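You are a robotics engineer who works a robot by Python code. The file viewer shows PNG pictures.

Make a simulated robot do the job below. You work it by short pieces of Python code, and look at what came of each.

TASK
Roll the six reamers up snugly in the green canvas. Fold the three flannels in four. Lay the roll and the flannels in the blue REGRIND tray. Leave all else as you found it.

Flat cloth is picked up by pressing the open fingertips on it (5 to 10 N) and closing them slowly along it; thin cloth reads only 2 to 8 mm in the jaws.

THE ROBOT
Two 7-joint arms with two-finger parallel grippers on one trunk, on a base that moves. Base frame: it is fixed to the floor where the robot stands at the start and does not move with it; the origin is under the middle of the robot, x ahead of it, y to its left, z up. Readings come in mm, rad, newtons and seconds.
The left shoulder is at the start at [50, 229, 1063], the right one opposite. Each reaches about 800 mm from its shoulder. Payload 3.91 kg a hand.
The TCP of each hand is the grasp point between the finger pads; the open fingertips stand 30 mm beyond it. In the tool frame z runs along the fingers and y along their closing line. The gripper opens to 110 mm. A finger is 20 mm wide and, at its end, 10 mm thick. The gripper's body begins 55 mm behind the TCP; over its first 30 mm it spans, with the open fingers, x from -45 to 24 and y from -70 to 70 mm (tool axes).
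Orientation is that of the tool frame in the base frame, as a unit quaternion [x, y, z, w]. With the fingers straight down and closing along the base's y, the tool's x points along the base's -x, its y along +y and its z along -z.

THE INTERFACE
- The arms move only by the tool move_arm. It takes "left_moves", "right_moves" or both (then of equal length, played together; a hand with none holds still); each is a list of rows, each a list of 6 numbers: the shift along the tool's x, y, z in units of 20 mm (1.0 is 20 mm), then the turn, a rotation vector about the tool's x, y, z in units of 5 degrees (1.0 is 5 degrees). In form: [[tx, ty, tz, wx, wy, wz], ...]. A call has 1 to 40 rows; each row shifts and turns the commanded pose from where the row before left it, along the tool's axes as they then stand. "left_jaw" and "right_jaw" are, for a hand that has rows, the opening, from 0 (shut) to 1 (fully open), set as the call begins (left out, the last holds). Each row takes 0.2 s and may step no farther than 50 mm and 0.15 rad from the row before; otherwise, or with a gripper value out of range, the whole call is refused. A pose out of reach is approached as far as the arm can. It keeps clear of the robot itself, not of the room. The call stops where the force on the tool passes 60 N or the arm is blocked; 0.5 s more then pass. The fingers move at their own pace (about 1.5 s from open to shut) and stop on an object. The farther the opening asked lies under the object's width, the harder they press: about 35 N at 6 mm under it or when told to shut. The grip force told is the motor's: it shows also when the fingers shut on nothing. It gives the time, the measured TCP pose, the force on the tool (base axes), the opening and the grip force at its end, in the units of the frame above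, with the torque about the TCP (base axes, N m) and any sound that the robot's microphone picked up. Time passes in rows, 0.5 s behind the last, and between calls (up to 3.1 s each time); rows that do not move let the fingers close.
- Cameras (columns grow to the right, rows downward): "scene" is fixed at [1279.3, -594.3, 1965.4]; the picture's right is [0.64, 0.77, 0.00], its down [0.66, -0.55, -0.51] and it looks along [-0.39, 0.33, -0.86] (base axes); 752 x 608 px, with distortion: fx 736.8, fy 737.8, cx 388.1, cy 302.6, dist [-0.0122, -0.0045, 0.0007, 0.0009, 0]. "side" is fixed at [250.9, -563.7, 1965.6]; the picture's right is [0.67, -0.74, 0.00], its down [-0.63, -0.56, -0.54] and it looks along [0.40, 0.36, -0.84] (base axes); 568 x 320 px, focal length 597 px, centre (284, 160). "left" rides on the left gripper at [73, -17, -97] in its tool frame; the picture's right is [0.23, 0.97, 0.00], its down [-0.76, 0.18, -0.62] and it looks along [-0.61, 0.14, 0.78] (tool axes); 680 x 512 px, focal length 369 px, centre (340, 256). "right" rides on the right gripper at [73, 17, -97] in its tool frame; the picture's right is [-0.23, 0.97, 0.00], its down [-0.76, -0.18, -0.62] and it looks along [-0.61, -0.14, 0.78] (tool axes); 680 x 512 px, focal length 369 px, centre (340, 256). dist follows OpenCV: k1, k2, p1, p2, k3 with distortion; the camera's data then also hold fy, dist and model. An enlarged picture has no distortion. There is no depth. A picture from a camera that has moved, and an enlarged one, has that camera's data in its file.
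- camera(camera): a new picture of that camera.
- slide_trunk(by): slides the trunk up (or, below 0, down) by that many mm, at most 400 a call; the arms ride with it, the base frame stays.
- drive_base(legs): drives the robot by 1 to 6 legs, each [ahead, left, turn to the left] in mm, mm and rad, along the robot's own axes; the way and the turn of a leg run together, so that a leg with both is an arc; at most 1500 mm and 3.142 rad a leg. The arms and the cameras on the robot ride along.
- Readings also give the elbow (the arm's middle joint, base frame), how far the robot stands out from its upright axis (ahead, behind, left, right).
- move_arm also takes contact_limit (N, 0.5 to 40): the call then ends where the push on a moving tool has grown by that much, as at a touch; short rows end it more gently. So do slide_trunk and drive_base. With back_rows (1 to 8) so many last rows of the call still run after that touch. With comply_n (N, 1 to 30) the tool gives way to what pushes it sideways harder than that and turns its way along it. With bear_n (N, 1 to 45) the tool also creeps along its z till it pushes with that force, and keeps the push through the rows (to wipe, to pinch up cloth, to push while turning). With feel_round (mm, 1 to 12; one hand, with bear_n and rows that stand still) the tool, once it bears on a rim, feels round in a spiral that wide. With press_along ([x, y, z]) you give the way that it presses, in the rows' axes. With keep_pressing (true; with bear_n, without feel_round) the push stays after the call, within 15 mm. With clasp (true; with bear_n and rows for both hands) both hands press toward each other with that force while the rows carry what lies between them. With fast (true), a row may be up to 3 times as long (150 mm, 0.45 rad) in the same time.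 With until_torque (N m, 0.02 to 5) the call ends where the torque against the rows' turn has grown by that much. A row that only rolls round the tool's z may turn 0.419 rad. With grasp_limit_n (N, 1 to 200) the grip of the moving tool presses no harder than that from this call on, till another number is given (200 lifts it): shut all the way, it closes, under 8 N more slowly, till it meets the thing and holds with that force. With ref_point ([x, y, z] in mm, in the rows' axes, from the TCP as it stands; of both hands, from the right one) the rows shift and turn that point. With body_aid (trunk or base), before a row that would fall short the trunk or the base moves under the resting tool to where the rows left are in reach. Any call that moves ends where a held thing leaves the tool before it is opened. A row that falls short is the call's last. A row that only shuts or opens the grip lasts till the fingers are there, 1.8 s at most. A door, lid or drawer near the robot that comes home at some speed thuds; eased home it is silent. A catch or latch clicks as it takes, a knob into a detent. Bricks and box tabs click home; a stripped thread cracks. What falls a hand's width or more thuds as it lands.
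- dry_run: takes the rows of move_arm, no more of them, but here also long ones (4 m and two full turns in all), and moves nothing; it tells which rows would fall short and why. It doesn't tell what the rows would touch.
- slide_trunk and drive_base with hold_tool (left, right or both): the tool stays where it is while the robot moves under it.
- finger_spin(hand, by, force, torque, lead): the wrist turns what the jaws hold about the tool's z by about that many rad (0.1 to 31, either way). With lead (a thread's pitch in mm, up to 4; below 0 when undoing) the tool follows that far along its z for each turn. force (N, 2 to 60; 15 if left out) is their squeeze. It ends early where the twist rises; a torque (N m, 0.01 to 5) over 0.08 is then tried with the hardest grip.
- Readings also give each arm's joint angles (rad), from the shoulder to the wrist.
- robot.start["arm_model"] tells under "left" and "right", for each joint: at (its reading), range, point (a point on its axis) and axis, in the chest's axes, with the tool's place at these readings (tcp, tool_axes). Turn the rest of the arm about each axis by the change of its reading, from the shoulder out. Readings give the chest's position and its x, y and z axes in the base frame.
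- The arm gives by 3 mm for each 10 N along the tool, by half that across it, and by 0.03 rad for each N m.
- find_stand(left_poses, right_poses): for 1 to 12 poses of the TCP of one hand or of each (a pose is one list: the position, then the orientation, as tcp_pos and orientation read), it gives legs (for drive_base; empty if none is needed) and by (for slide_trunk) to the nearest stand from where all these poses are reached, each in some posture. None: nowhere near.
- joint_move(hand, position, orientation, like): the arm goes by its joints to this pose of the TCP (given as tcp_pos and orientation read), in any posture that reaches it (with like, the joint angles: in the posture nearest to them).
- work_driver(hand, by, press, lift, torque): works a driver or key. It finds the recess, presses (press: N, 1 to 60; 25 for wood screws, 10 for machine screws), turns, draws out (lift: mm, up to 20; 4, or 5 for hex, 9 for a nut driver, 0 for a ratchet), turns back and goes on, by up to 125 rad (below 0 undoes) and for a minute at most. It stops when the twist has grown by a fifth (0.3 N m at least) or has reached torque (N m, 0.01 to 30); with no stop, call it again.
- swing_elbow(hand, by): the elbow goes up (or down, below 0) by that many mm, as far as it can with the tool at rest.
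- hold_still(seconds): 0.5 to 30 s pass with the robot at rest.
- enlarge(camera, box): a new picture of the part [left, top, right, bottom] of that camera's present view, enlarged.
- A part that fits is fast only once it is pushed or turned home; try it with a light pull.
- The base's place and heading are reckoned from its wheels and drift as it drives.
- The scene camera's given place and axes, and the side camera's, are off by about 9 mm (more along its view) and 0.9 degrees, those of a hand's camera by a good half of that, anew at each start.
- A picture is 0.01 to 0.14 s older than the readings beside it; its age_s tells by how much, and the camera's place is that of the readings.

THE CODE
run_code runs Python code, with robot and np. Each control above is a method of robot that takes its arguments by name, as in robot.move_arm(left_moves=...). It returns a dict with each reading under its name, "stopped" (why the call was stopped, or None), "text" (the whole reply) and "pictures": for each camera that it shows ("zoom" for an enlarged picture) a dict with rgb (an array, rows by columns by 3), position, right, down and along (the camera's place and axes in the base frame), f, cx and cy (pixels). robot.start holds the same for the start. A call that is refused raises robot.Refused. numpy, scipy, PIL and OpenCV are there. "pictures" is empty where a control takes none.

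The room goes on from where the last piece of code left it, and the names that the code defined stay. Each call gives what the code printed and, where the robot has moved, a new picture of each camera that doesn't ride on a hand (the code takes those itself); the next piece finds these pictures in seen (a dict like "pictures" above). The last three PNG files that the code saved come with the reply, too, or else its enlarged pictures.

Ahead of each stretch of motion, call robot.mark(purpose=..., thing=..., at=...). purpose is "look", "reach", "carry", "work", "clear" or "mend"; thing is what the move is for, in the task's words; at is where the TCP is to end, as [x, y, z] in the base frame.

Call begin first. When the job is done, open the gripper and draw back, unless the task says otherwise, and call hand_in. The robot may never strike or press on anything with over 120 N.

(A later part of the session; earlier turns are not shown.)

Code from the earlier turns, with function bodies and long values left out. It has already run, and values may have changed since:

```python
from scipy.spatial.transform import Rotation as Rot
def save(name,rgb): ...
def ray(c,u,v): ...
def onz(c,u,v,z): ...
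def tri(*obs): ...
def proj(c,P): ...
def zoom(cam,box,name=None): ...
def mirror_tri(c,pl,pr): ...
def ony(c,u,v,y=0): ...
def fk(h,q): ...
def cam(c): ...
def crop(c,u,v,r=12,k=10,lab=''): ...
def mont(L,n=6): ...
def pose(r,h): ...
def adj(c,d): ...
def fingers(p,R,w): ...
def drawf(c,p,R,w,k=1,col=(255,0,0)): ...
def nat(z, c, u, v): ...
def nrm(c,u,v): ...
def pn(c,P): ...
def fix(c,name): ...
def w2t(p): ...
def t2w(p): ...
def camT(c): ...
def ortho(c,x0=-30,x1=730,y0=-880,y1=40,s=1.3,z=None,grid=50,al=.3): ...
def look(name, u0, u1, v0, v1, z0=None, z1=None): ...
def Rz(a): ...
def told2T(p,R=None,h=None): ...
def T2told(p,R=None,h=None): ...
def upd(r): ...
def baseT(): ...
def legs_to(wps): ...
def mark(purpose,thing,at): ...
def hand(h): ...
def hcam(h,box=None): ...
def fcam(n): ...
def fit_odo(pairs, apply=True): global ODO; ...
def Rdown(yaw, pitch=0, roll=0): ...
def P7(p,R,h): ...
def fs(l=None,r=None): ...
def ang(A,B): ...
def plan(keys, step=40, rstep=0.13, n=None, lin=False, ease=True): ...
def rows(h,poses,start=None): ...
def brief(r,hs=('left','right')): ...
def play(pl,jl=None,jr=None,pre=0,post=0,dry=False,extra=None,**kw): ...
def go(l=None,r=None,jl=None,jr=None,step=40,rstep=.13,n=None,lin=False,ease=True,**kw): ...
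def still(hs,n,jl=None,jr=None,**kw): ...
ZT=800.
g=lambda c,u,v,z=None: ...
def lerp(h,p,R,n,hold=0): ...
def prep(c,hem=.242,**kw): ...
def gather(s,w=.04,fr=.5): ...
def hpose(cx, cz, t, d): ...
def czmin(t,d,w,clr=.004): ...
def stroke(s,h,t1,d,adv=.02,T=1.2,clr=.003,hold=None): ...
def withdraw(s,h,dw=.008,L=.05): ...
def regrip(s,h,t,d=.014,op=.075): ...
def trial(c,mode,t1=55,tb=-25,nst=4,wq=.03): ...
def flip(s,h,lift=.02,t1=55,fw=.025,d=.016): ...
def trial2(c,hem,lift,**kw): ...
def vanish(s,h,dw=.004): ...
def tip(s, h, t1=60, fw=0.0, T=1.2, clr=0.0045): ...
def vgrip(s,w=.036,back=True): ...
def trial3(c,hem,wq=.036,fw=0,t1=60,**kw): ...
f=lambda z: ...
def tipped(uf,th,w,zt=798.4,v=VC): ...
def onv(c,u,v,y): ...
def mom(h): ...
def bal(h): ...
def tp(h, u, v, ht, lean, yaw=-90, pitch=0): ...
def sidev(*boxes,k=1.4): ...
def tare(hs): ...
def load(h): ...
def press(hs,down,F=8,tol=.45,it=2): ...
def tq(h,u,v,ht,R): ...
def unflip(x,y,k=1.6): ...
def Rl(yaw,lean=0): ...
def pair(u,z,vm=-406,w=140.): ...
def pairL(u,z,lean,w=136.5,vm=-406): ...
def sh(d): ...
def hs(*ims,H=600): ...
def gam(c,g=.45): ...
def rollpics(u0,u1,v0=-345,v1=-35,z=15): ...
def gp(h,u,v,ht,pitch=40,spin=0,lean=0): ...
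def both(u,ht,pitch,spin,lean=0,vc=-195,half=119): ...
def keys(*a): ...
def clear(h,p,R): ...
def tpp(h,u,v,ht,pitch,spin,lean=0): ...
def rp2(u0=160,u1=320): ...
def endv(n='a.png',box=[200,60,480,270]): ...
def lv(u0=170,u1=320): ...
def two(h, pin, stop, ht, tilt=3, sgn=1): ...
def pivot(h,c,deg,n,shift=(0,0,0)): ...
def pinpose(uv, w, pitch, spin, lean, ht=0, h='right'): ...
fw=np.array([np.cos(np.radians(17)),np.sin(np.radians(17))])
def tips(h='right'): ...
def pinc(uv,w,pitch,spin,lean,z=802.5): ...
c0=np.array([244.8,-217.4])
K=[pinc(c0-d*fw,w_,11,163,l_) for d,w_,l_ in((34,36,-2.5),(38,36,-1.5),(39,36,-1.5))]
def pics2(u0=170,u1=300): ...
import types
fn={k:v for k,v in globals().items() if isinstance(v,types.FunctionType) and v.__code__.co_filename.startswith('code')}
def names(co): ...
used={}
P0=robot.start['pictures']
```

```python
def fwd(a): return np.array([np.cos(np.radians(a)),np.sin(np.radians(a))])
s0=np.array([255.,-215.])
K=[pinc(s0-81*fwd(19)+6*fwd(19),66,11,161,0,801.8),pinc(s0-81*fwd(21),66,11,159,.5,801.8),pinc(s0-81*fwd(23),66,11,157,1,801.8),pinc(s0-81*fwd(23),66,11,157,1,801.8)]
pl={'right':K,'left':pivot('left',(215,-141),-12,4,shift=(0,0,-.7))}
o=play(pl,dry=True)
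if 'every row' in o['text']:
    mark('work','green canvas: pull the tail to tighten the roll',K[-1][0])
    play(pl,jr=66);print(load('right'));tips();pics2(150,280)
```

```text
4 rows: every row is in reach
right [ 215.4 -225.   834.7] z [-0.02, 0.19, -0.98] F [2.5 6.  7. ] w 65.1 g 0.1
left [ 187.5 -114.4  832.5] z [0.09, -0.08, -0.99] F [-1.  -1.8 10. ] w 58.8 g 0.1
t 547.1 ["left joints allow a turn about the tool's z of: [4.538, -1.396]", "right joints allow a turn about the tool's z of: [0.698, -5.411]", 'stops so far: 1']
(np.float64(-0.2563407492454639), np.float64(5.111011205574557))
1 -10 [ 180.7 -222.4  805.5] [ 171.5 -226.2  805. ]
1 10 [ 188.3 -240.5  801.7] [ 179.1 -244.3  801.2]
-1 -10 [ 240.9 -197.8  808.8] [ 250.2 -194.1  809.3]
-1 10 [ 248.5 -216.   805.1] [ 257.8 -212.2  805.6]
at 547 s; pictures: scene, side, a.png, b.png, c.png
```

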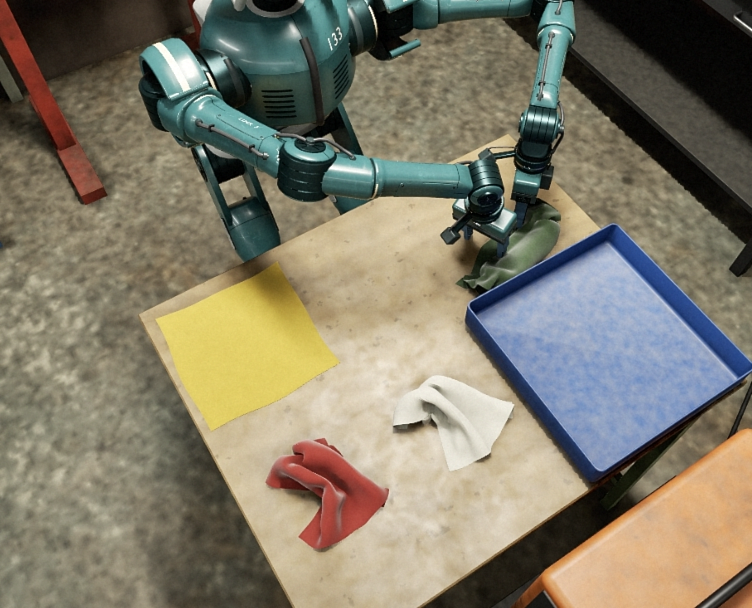

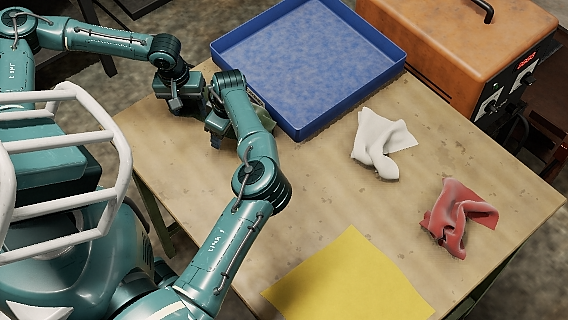

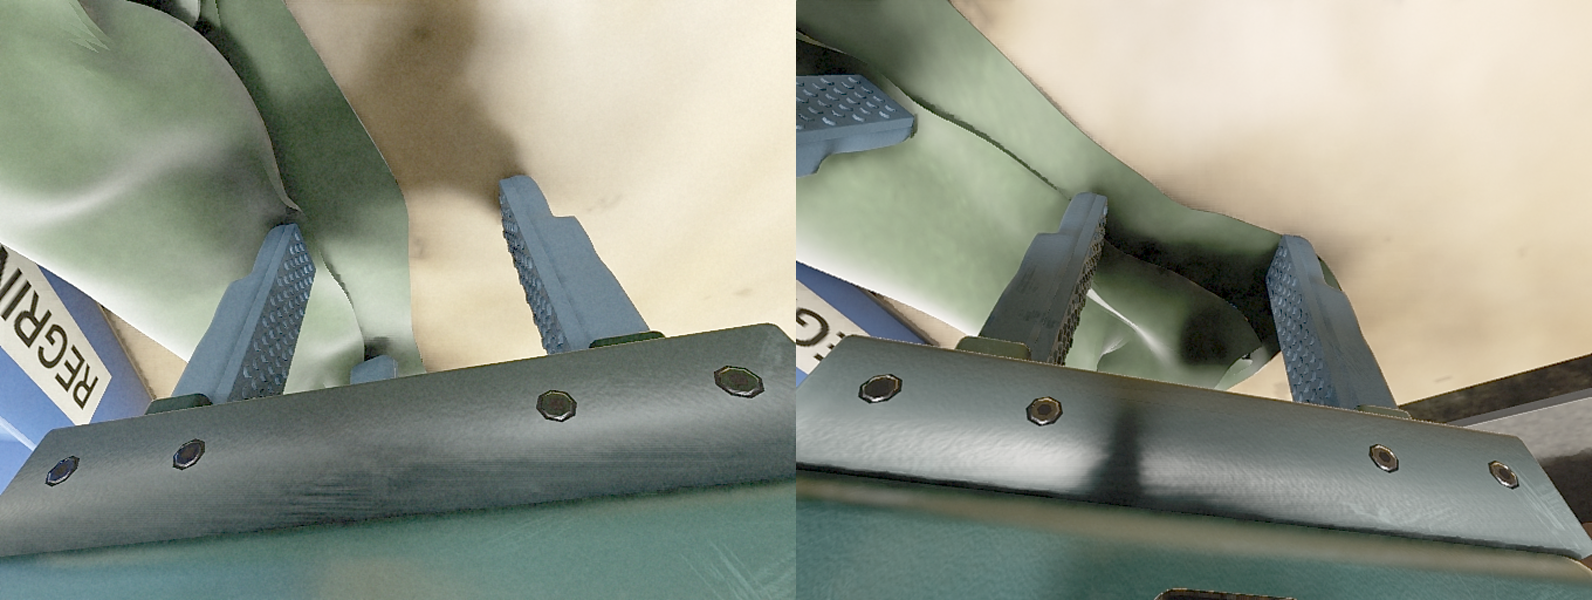

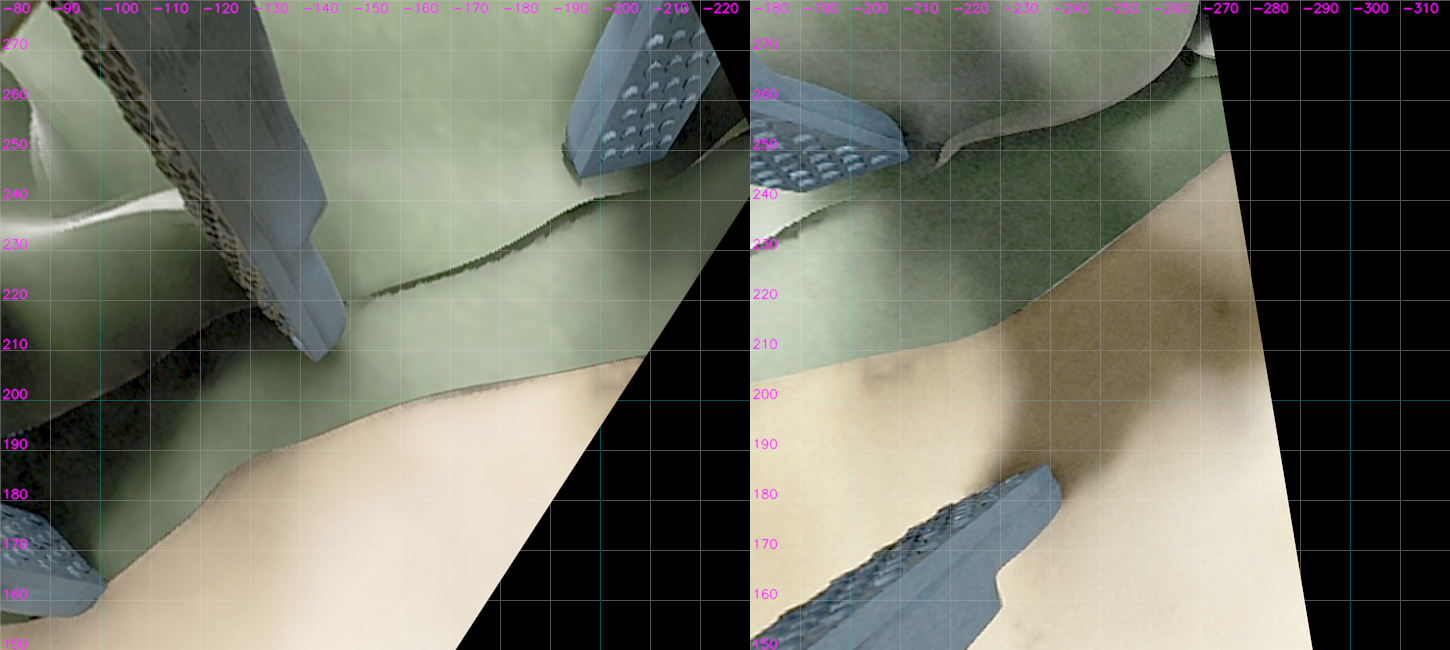

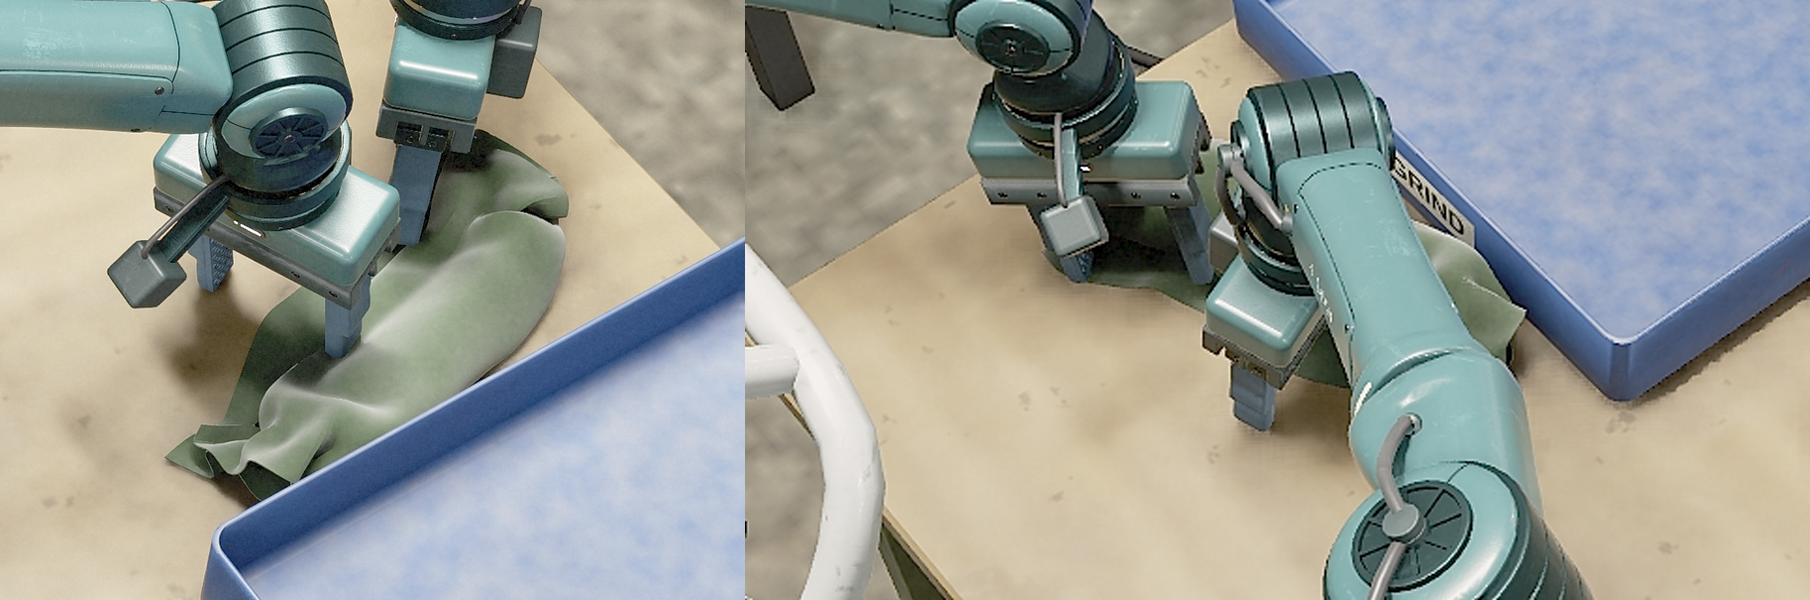

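```python
c1=look('scene',140,340,-335,-30);c2=look('side',140,340,-335,-30)
save('a.png',np.vstack([gam({'rgb':ortho(c1,140,340,-340,-40,4,ZT+z,10,.12)},.6) for z in(2,22)]))
save('b.png',gam(look('scene',200,330,-335,-190),.6))
```

```text
at 547 s; pictures: a.png, b.png
```

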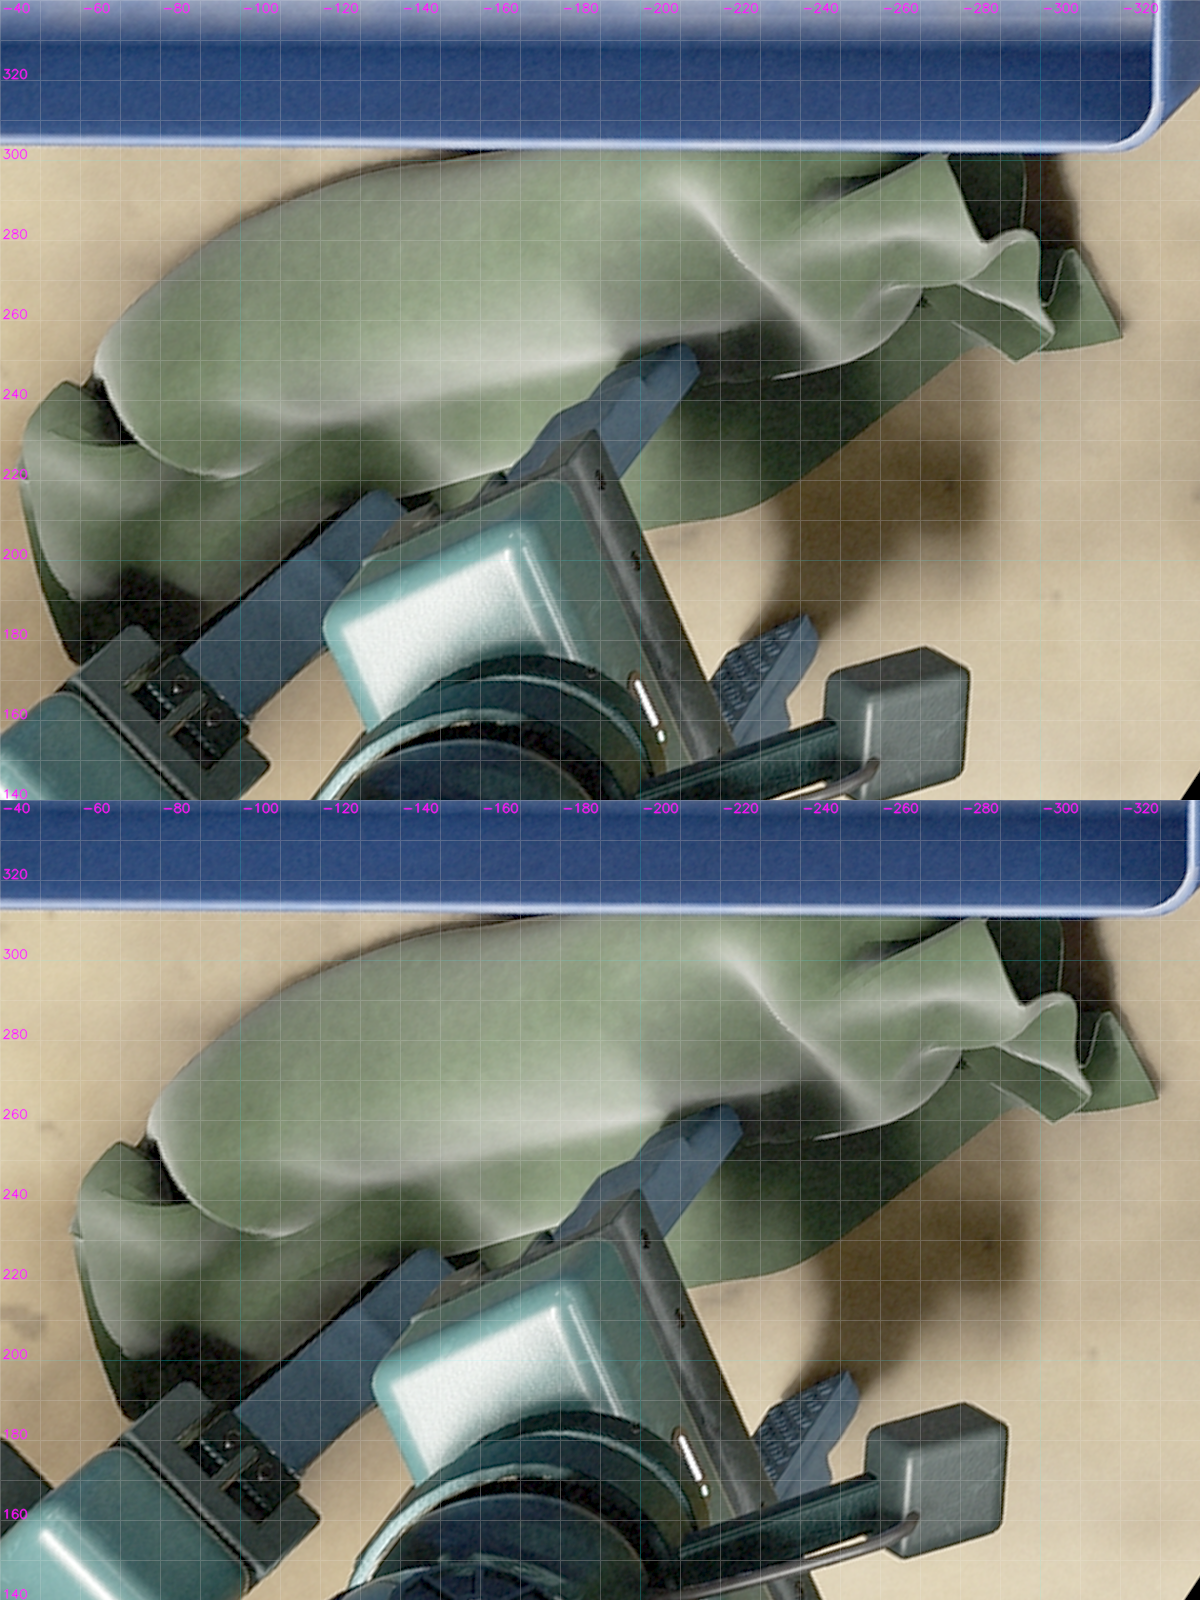

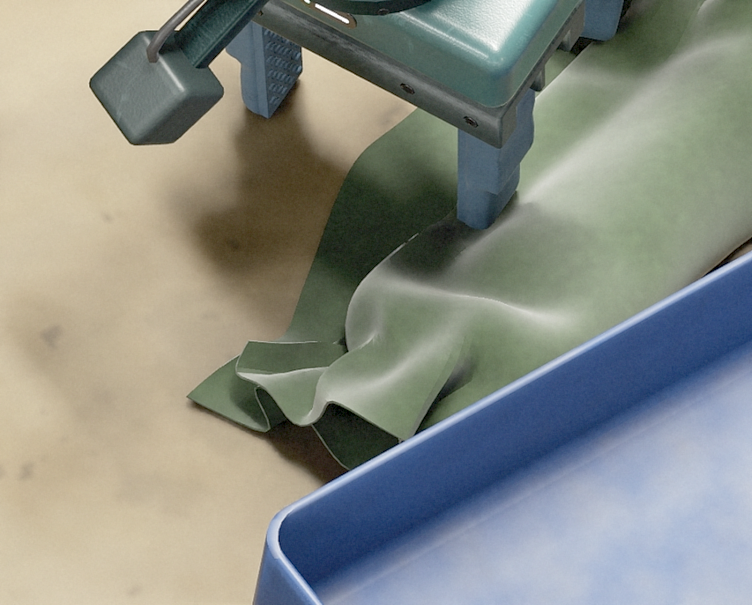

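```python
tips('left');tips('right')
pL,RL=hand('left');print(pL,RL.round(3))
print(load('left'))
```

```text
1 -10 [177.3 -88.9 799.2] [170.4 -81.7 798. ]
1 10 [ 162.8 -102.7  799.1] [156.  -95.5 797.8]
-1 -10 [ 217.5 -131.2  806.4] [ 224.3 -138.4  807.6]
-1 10 [ 203.  -145.   806.3] [ 209.8 -152.2  807.5]
1 -10 [ 180.7 -222.4  805.5] [ 171.5 -226.2  805. ]
1 10 [ 188.3 -240.5  801.7] [ 179.1 -244.3  801.2]
-1 -10 [ 240.9 -197.8  808.8] [ 250.2 -194.1  809.3]
-1 10 [ 248.5 -216.   805.1] [ 257.8 -212.2  805.6]
[ 187.5 -114.4  832.5] [[-0.7 -0.7  0.1]
 [-0.7  0.7 -0.1]
 [-0.  -0.1 -1. ]]
(np.float64(-0.4615968441534398), np.float64(9.263762059919832))
at 547 s; pictures: none, as the robot has not moved
```

```python
def lpose(pin,stop,z,dz=5,tilt=1.5):
    # left hand: +y finger's outer forward corner at pin (height z), -y finger's outer forward corner at stop, dz higher
    a=np.r_[pin,z];b=np.r_[stop,z+dz];y=(a-b);Ln=np.linalg.norm(y);y/=Ln
    x=np.cross(y,[0,0,-1.]);x/=np.linalg.norm(x);zz=np.cross(x,y)
    R=np.c_[x,y,zz]@Rot.from_euler('y',tilt,degrees=True).as_matrix()
    if R[2,0]<0: R=np.c_[x,y,zz]@Rot.from_euler('y',-tilt,degrees=True).as_matrix()
    return (a-R@[-10,Ln/2,30],R),Ln-20
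def rpin(uv,z,w=3,pitch=33,spin=160,lean=-3):
    R=tpp('right',0,0,0,pitch,spin,lean)[1]
    return np.r_[uv,z]-R@[10,-(w/2+10),30],R
for l_ in(-3,5,12,17):
    q=rpin((242,-244),802.5,lean=l_);print(l_,[(q[0]+q[1]@[10,y,30]).round(1) for y in(11.5,-11.5)])
A,wl=lpose((208.6,-129.3),(253,-186),798.3);print(A[0],A[1].round(2),wl)
```

```text
-3 [array([ 220.6, -250.6,  797.1]), array([ 242. , -244. ,  802.5])]
5 [array([ 220.1, -250.6,  800.1]), array([ 242. , -244. ,  802.5])]
12 [array([ 220. , -250.6,  802.8]), array([ 242. , -244. ,  802.5])]
17 [array([ 220.1, -250.6,  804.7]), array([ 242. , -244. ,  802.5])]
[ 222.3 -161.7  831. ] [[-0.8 -0.6  0. ]
 [-0.6  0.8 -0.1]
 [ 0.  -0.1 -1. ]] 52.18898807990038
at 547 s; pictures: none, as the robot has not moved
```

```python
def rpin(uv,z,w=3,pitch=28,a=10,lean=4):
    f_=np.r_[fwd(a),0];o=np.array([f_[1],-f_[0],0]);up=np.array([0,0,1.]);c,s=np.cos(np.radians(pitch)),np.sin(np.radians(pitch))
    R=np.c_[c*o-s*up,-f_,-c*up-s*o]
    R=Rot.from_rotvec(-o*np.radians(lean)).as_matrix()@R
    return np.r_[uv,z]-R@[10,-(w/2+10),30],R
q=rpin((242,-244),802.5);print(np.linalg.det(q[1]),[(q[0]+q[1]@[10,y,30]).round(1) for y in(11.5,-11.5)],(q[0]+q[1]@[24,-70,-55]).round(0))
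pr,Rr=hand('right');pL,RL=hand('left')
# commanded poses lie about 3 mm under the measured ones
Kr=[(pr+[-3,-3,11],Rr),rpin((232,-246),802.5+16),rpin((240,-244.5),802.5+9),rpin((242,-244),802.5+5.5)]
Kl=[(pL+[0,0,8],RL),lpose((190,-110),(235,-166),798.3+10,dz=4)[0],lpose((204,-130),(248,-187),798.3+7.5,dz=3)[0],lpose((208.6,-129.3),(253,-186),798.3+6,dz=3)[0]]
o=go(l=Kl,r=Kr,step=18,dry=True)
```

```text
1.0000000000000004 [array([ 219.4, -248. ,  804.1]), array([ 242. , -244. ,  802.5])] [ 313. -285.  867.]
7 rows: every row is in reach
at 547 s; pictures: scene, side
```

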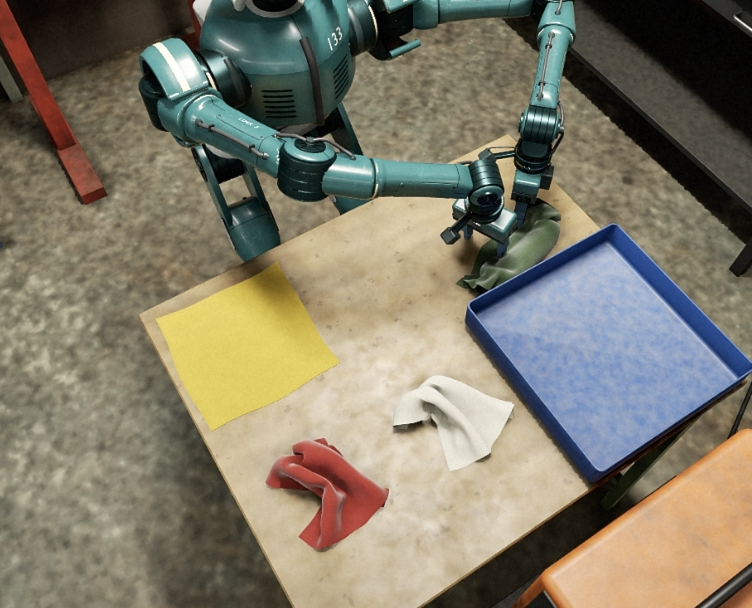

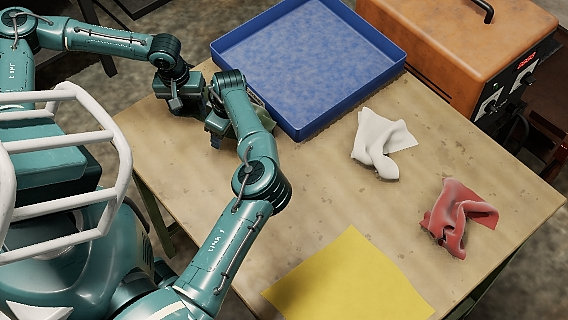

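```python
mark('reach','green canvas: tail, to tighten the roll',Kl[-1][0])
go(l=Kl,r=Kr,step=18,jl=52,jr=3);tips('left');tips('right');pics2(150,280)
```

```text
left [ 222.8 -161.3  831.6] z [0.0, -0.06, -1.0] F [-0.1  0.1  0.6] w 51.9 g 0.0
right [ 232.1 -253.   837.1] z [-0.14, 0.44, -0.88] F [-0.4  0.3  0.4] w 2.4 g 0.1
t 550.0 ["left joints allow a turn about the tool's z of: [4.363, -1.396]", "right joints allow a turn about the tool's z of: [0.698, -5.411]", 'stops so far: 1']
1 -10 [ 214.8 -136.4  800.1] [ 208.7 -128.6  799.6]
1 10 [ 199.1 -148.7  800.8] [ 192.9 -140.9  800.3]
-1 -10 [ 246.8 -177.2  802.5] [ 253.  -185.1  803. ]
-1 10 [ 231.  -189.5  803.2] [ 237.2 -197.4  803.7]
1 -10 [ 225.3 -231.1  815.3] [ 215.5 -233.   815.9]
1 10 [ 228.  -248.7  806. ] [ 218.2 -250.5  806.7]
-1 -10 [ 227.7 -230.7  815.1] [ 237.5 -228.9  814.5]
-1 10 [ 230.4 -248.2  805.9] [ 240.2 -246.4  805.2]
at 553 s; pictures: scene, side, a.png, b.png, c.png
```

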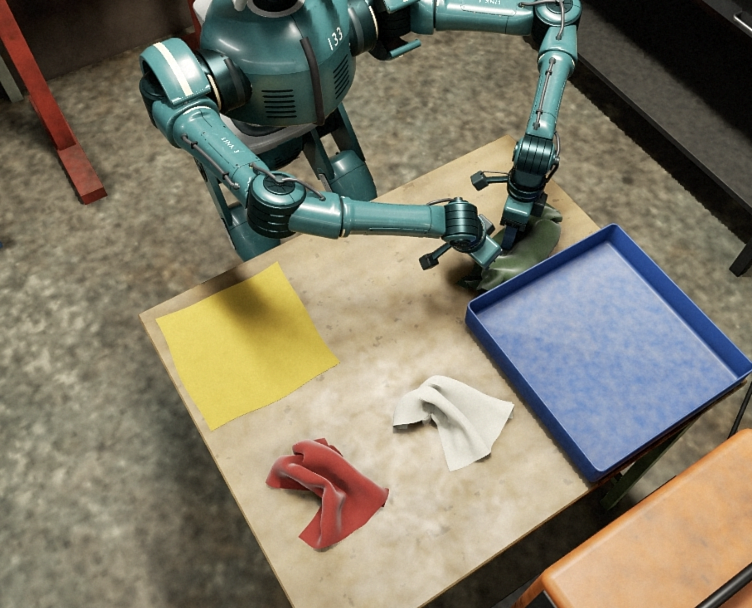

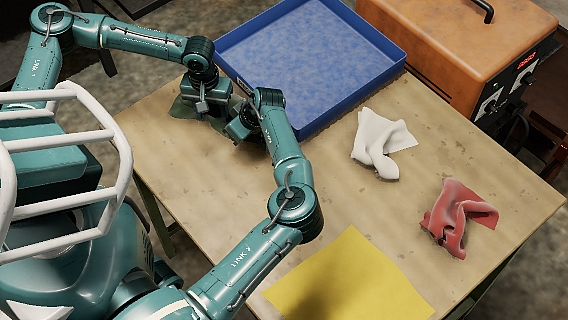

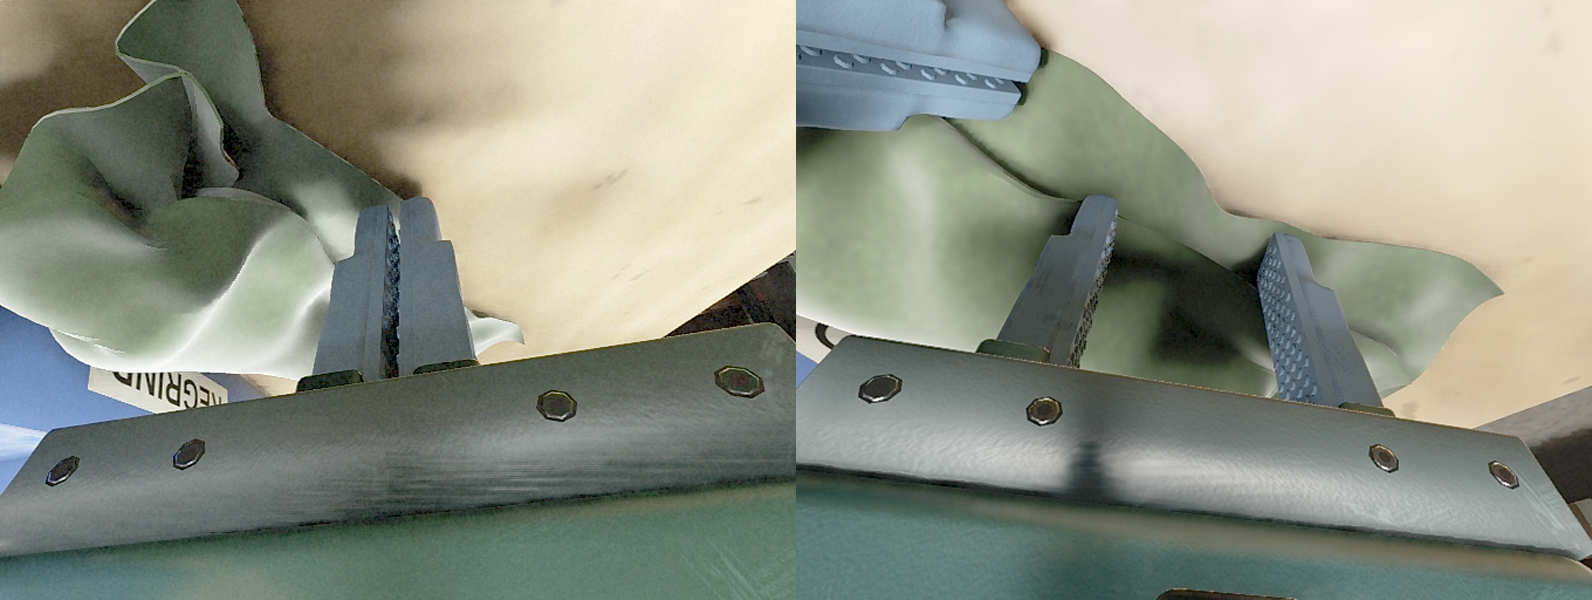

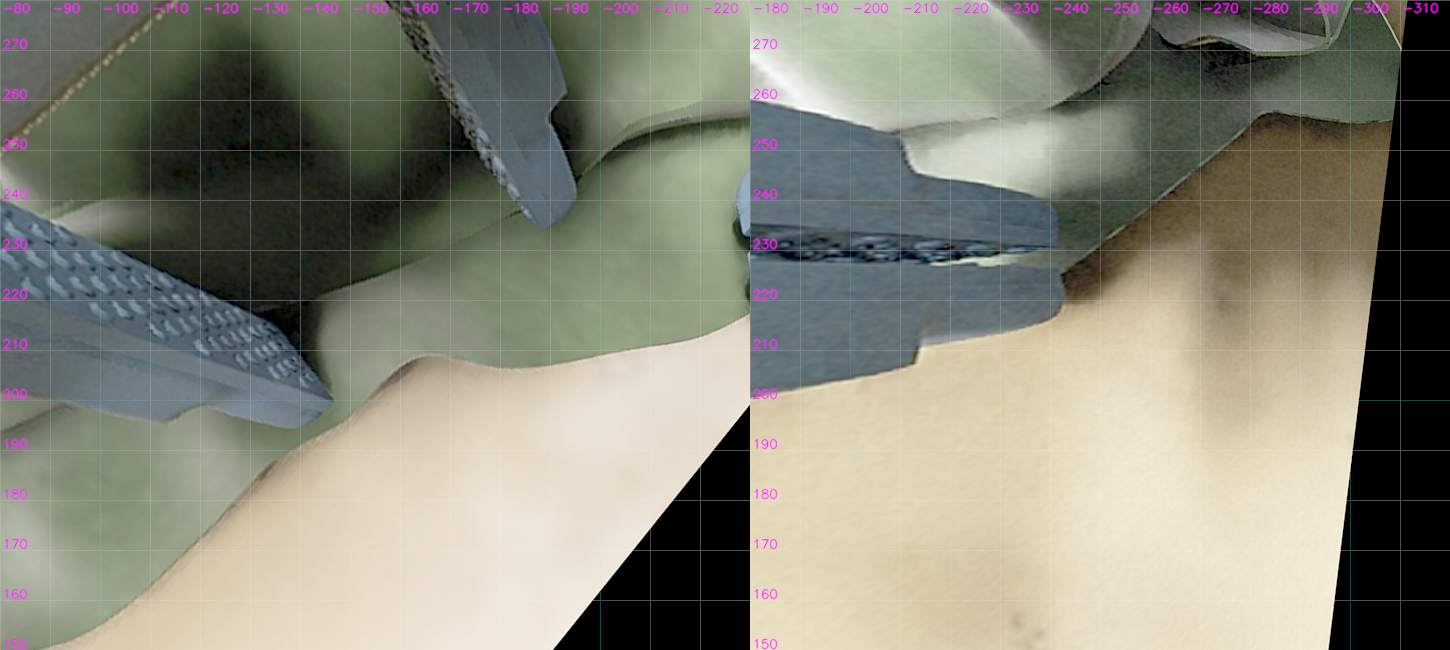

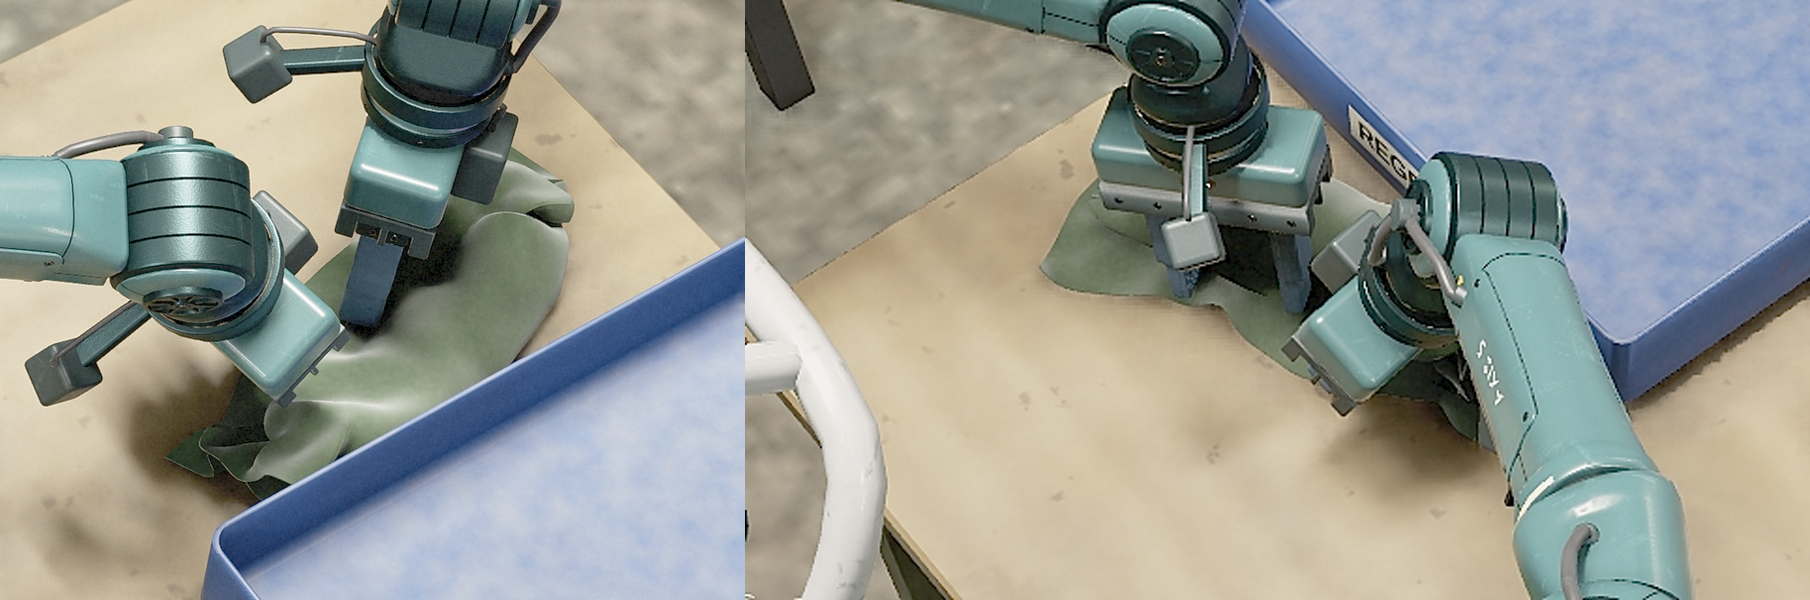

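```python
tare(['left','right'])
mark('work','green canvas: pull the tail to tighten the roll',lpose((190,-133.5),(253,-186),795)[0][0])
Kl=[lpose((208.6,-129.3),(253,-186),z_,dz=dz_)[0] for z_,dz_ in((799.3,4.5),(796.5,6),(794.8,6.5))]
Kr=[rpin((244,-244),z_) for z_ in(805,801.5,799.3)]
play({'left':Kl,'right':Kr});print(load('left'),load('right'));tips('left');tips('right')
```

```text
left [ 222.  -160.9  831.1] z [0.04, -0.08, -1.0] F [0.1 0.1 7.1] w 51.9 g 0.1
right [ 236.3 -250.4  835.1] z [-0.14, 0.46, -0.88] F [-0.8 -1.1  7.6] w 2.1 g 0.1
t 553.7 ["left joints allow a turn about the tool's z of: [4.363, -1.396]", "right joints allow a turn about the tool's z of: [0.698, -5.411]", 'stops so far: 1']
(np.float64(-0.28896618215128517), np.float64(6.472428619230573)) (np.float64(0.052181609524794316), np.float64(6.880443663987519))
1 -10 [ 215.  -136.8  798.7] [ 208.9 -129.   797.9]
1 10 [ 199.3 -149.1  799.2] [ 193.1 -141.3  798.3]
-1 -10 [ 246.9 -177.5  803.3] [ 253.1 -185.4  804.2]
-1 10 [ 231.2 -189.8  803.7] [ 237.3 -197.7  804.6]
1 -10 [ 229.9 -228.2  813.6] [ 220.1 -229.8  814.3]
1 10 [ 232.2 -245.6  804.1] [ 222.3 -247.3  804.8]
-1 -10 [ 232.  -227.8  813.4] [ 241.8 -226.2  812.7]
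-1 10 [ 234.2 -245.3  804. ] [ 244.1 -243.6  803.2]
at 554 s; pictures: scene, side
```

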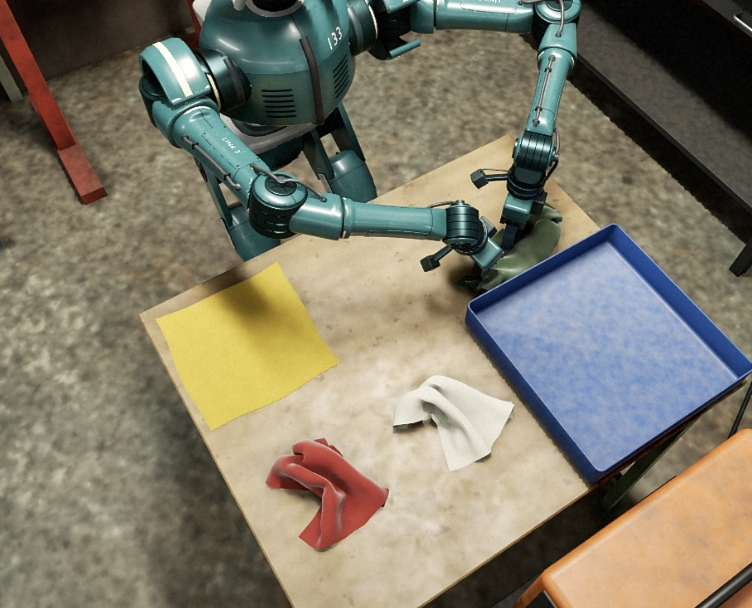

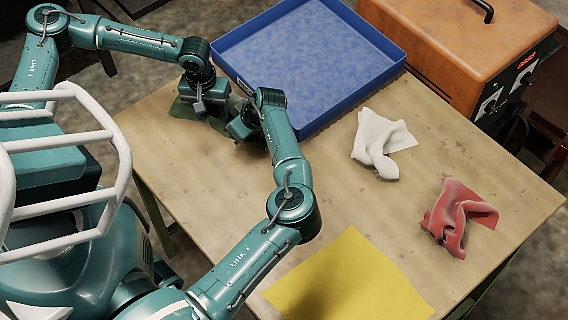

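```python
def pulls(a0,a1,b0,b1,zl,zr,n=4,stop=(253,-186),dz=6.3):
    Kl=[];Kr=[]
    for t in list(np.linspace(0,1,n+1)[1:])+[1]:
        q,w_=lpose(np.array(a0)+(np.array(a1)-a0)*t,stop,zl,dz=dz);Kl.append(q)
        Kr.append(rpin(np.array(b0)+(np.array(b1)-b0)*t,zr))
    return {'left':Kl,'right':Kr},w_
pl,w_=pulls((208.9,-129),(189,-133),(244.1,-243.6),(224,-251),796.6,802,n=3);print(w_)
o=play(pl,dry=True)
if 'every row' in o['text']:
    play(pl,jl=w_);print(load('left'),load('right'));tips('left');tips('right');pics2(150,280)
```

```text
63.33480665364263
4 rows: every row is in reach
left [ 214.  -165.7  831.2] z [0.05, -0.07, -1.0] F [2.5 0.1 7.8] w 63.3 g 0.0
right [ 217.1 -256.9  834.6] z [-0.13, 0.45, -0.88] F [3.6 1.8 8.4] w 2.7 g 2.0
t 558.4 ["left joints allow a turn about the tool's z of: [4.712, -1.222]", "right joints allow a turn about the tool's z of: [1.047, -5.411]", 'stops so far: 1']
(np.float64(-0.26486013751881887), np.float64(7.055265637482132)) (np.float64(0.03597019717391167), np.float64(6.889477360044523))
1 -10 [ 197.8 -139.7  798.6] [ 190.2 -133.3  797.8]
1 10 [ 184.9 -155.   799. ] [ 177.3 -148.5  798.2]
-1 -10 [ 246.  -180.4  803.6] [ 253.7 -186.8  804.4]
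-1 10 [ 233.1 -195.7  804. ] [ 240.7 -202.1  804.8]
1 -10 [ 210.5 -234.7  812.9] [ 200.7 -236.5  813.6]
1 10 [ 213.  -252.2  803.6] [ 203.2 -254.   804.2]
-1 -10 [ 213.2 -234.3  812.8] [ 223.  -232.5  812.2]
-1 10 [ 215.7 -251.8  803.4] [ 225.5 -250.   802.8]
at 561 s; pictures: scene, side, a.png, b.png, c.png
```

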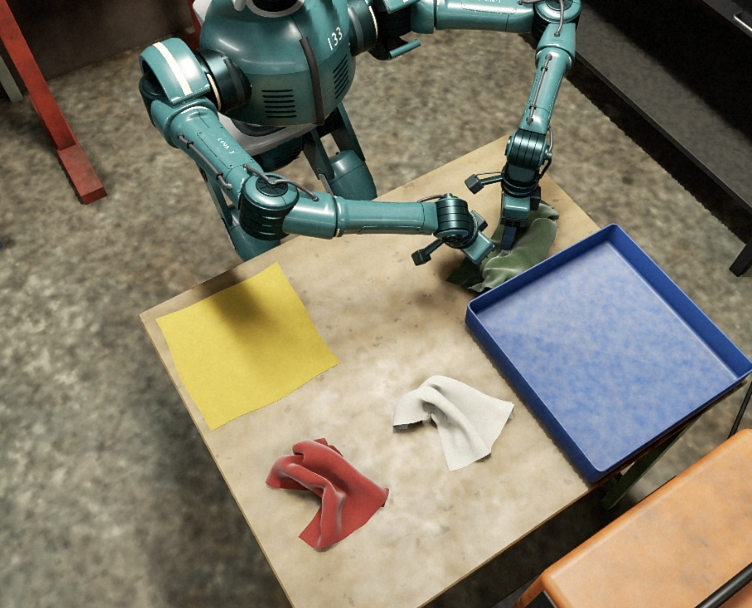

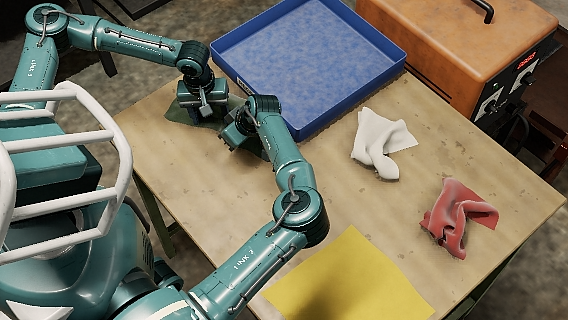

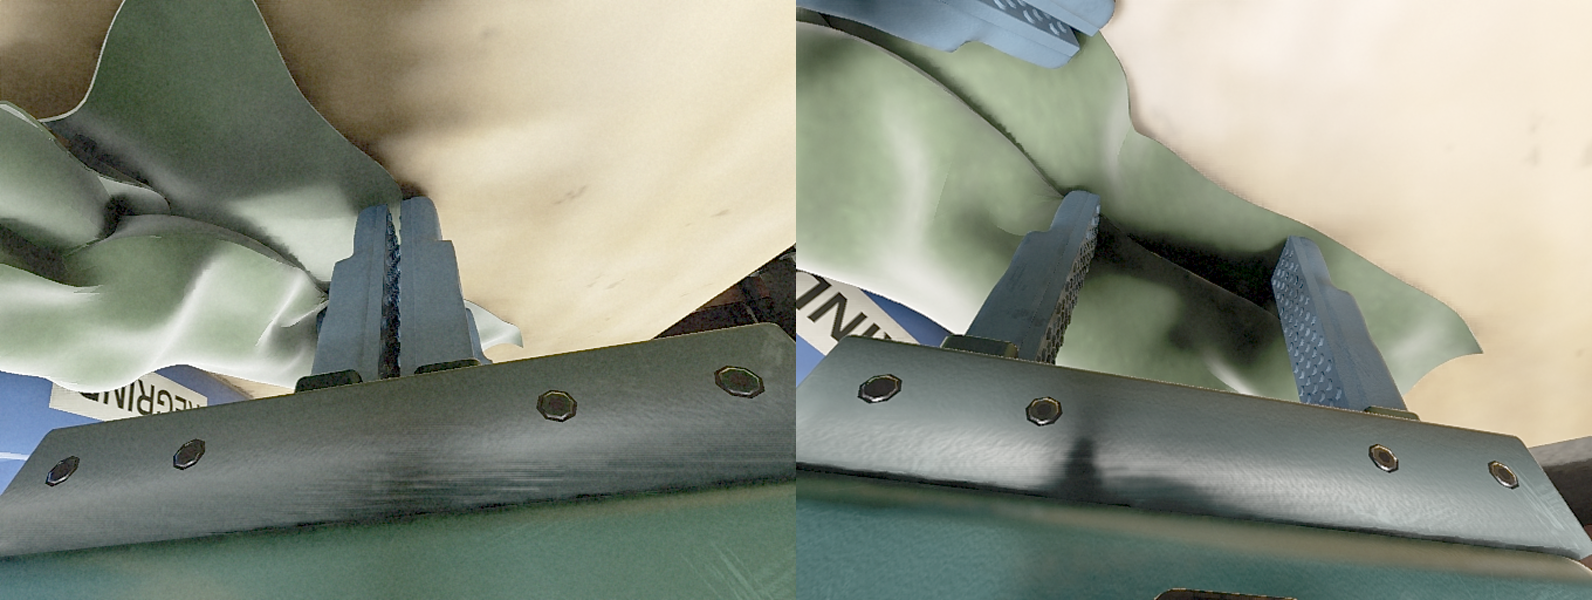

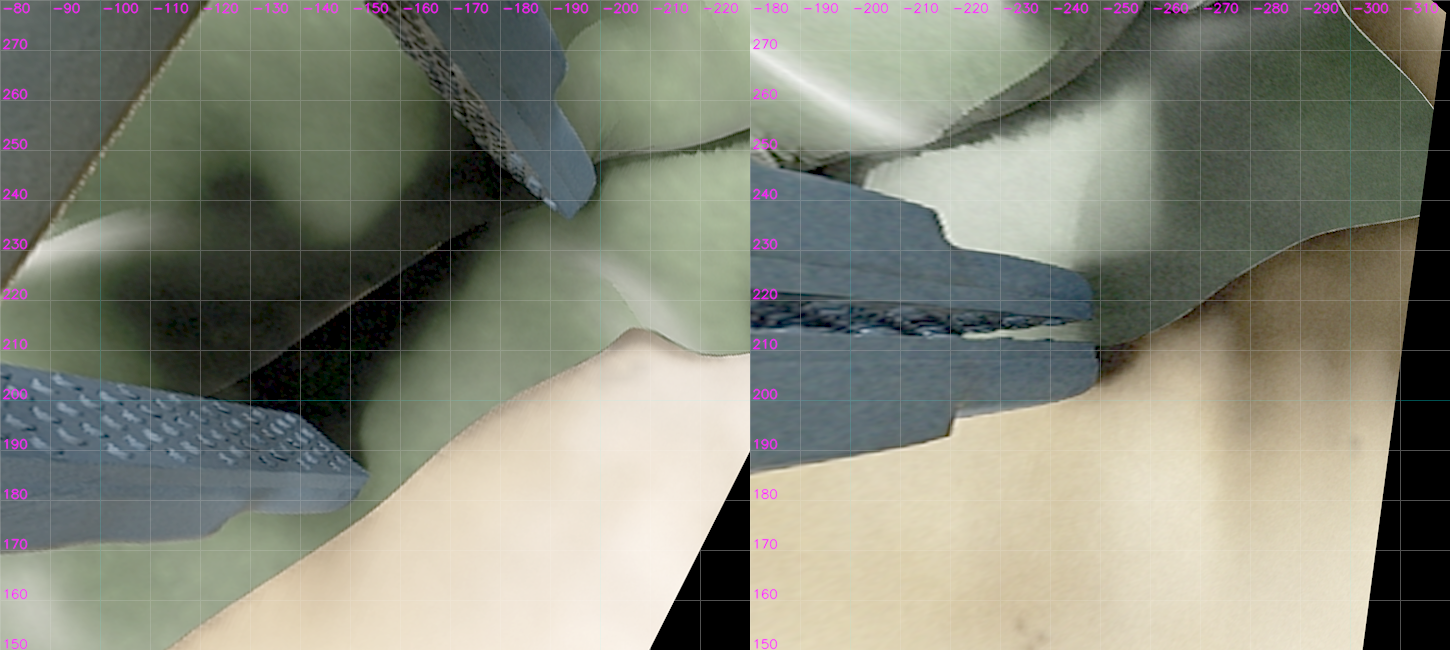

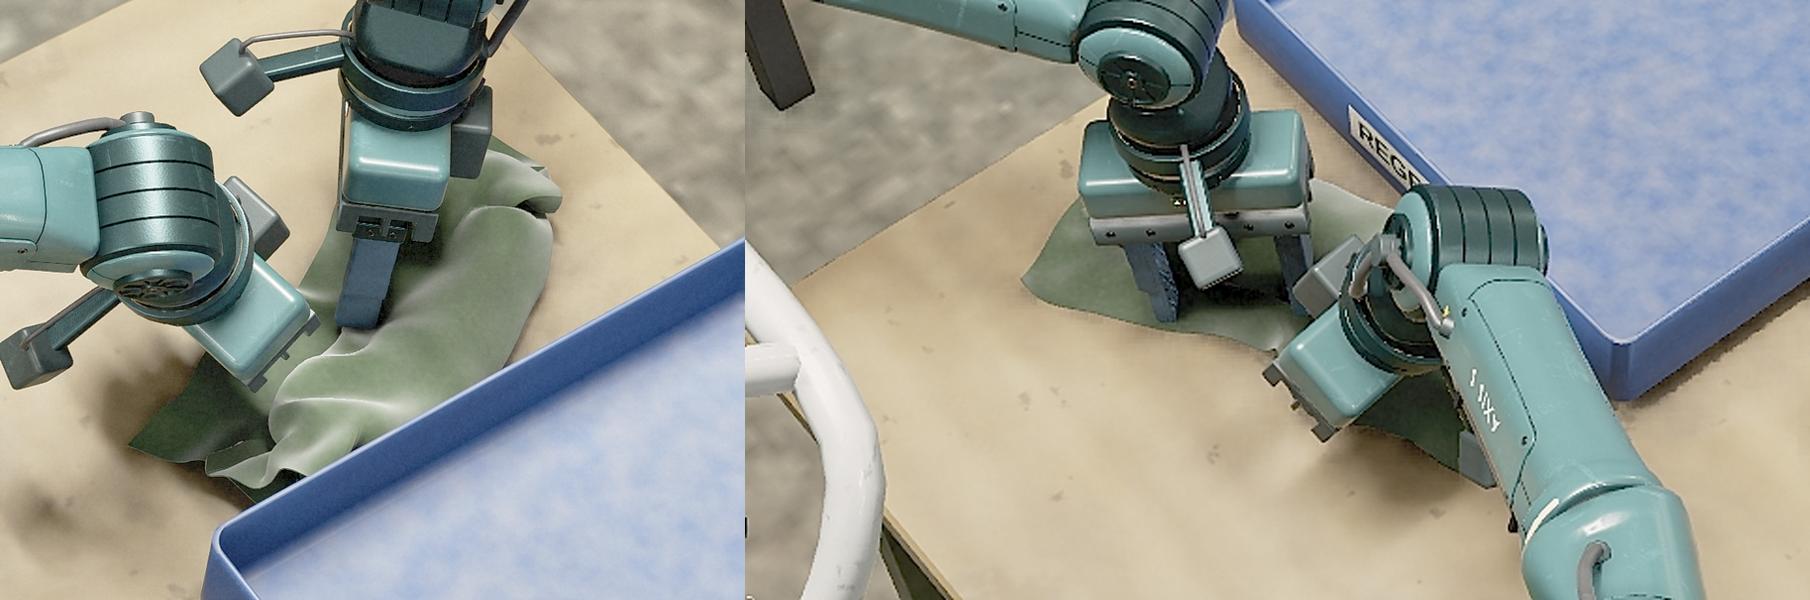

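```python
c1=look('scene',120,340,-335,-30);c2=look('side',120,340,-335,-30)
save('a.png',np.vstack([gam({'rgb':ortho(c1,180,330,-340,-40,4,ZT+12,10,.12)},.6),gam({'rgb':ortho(c2,120,330,-340,-40,4,ZT+2,10,.12)},.6)]))
cr=hcam('right');save('b.png',gam(hcam('right',[0,0,340,340]),.6))
```

```text
at 567 s; pictures: a.png, b.png
```

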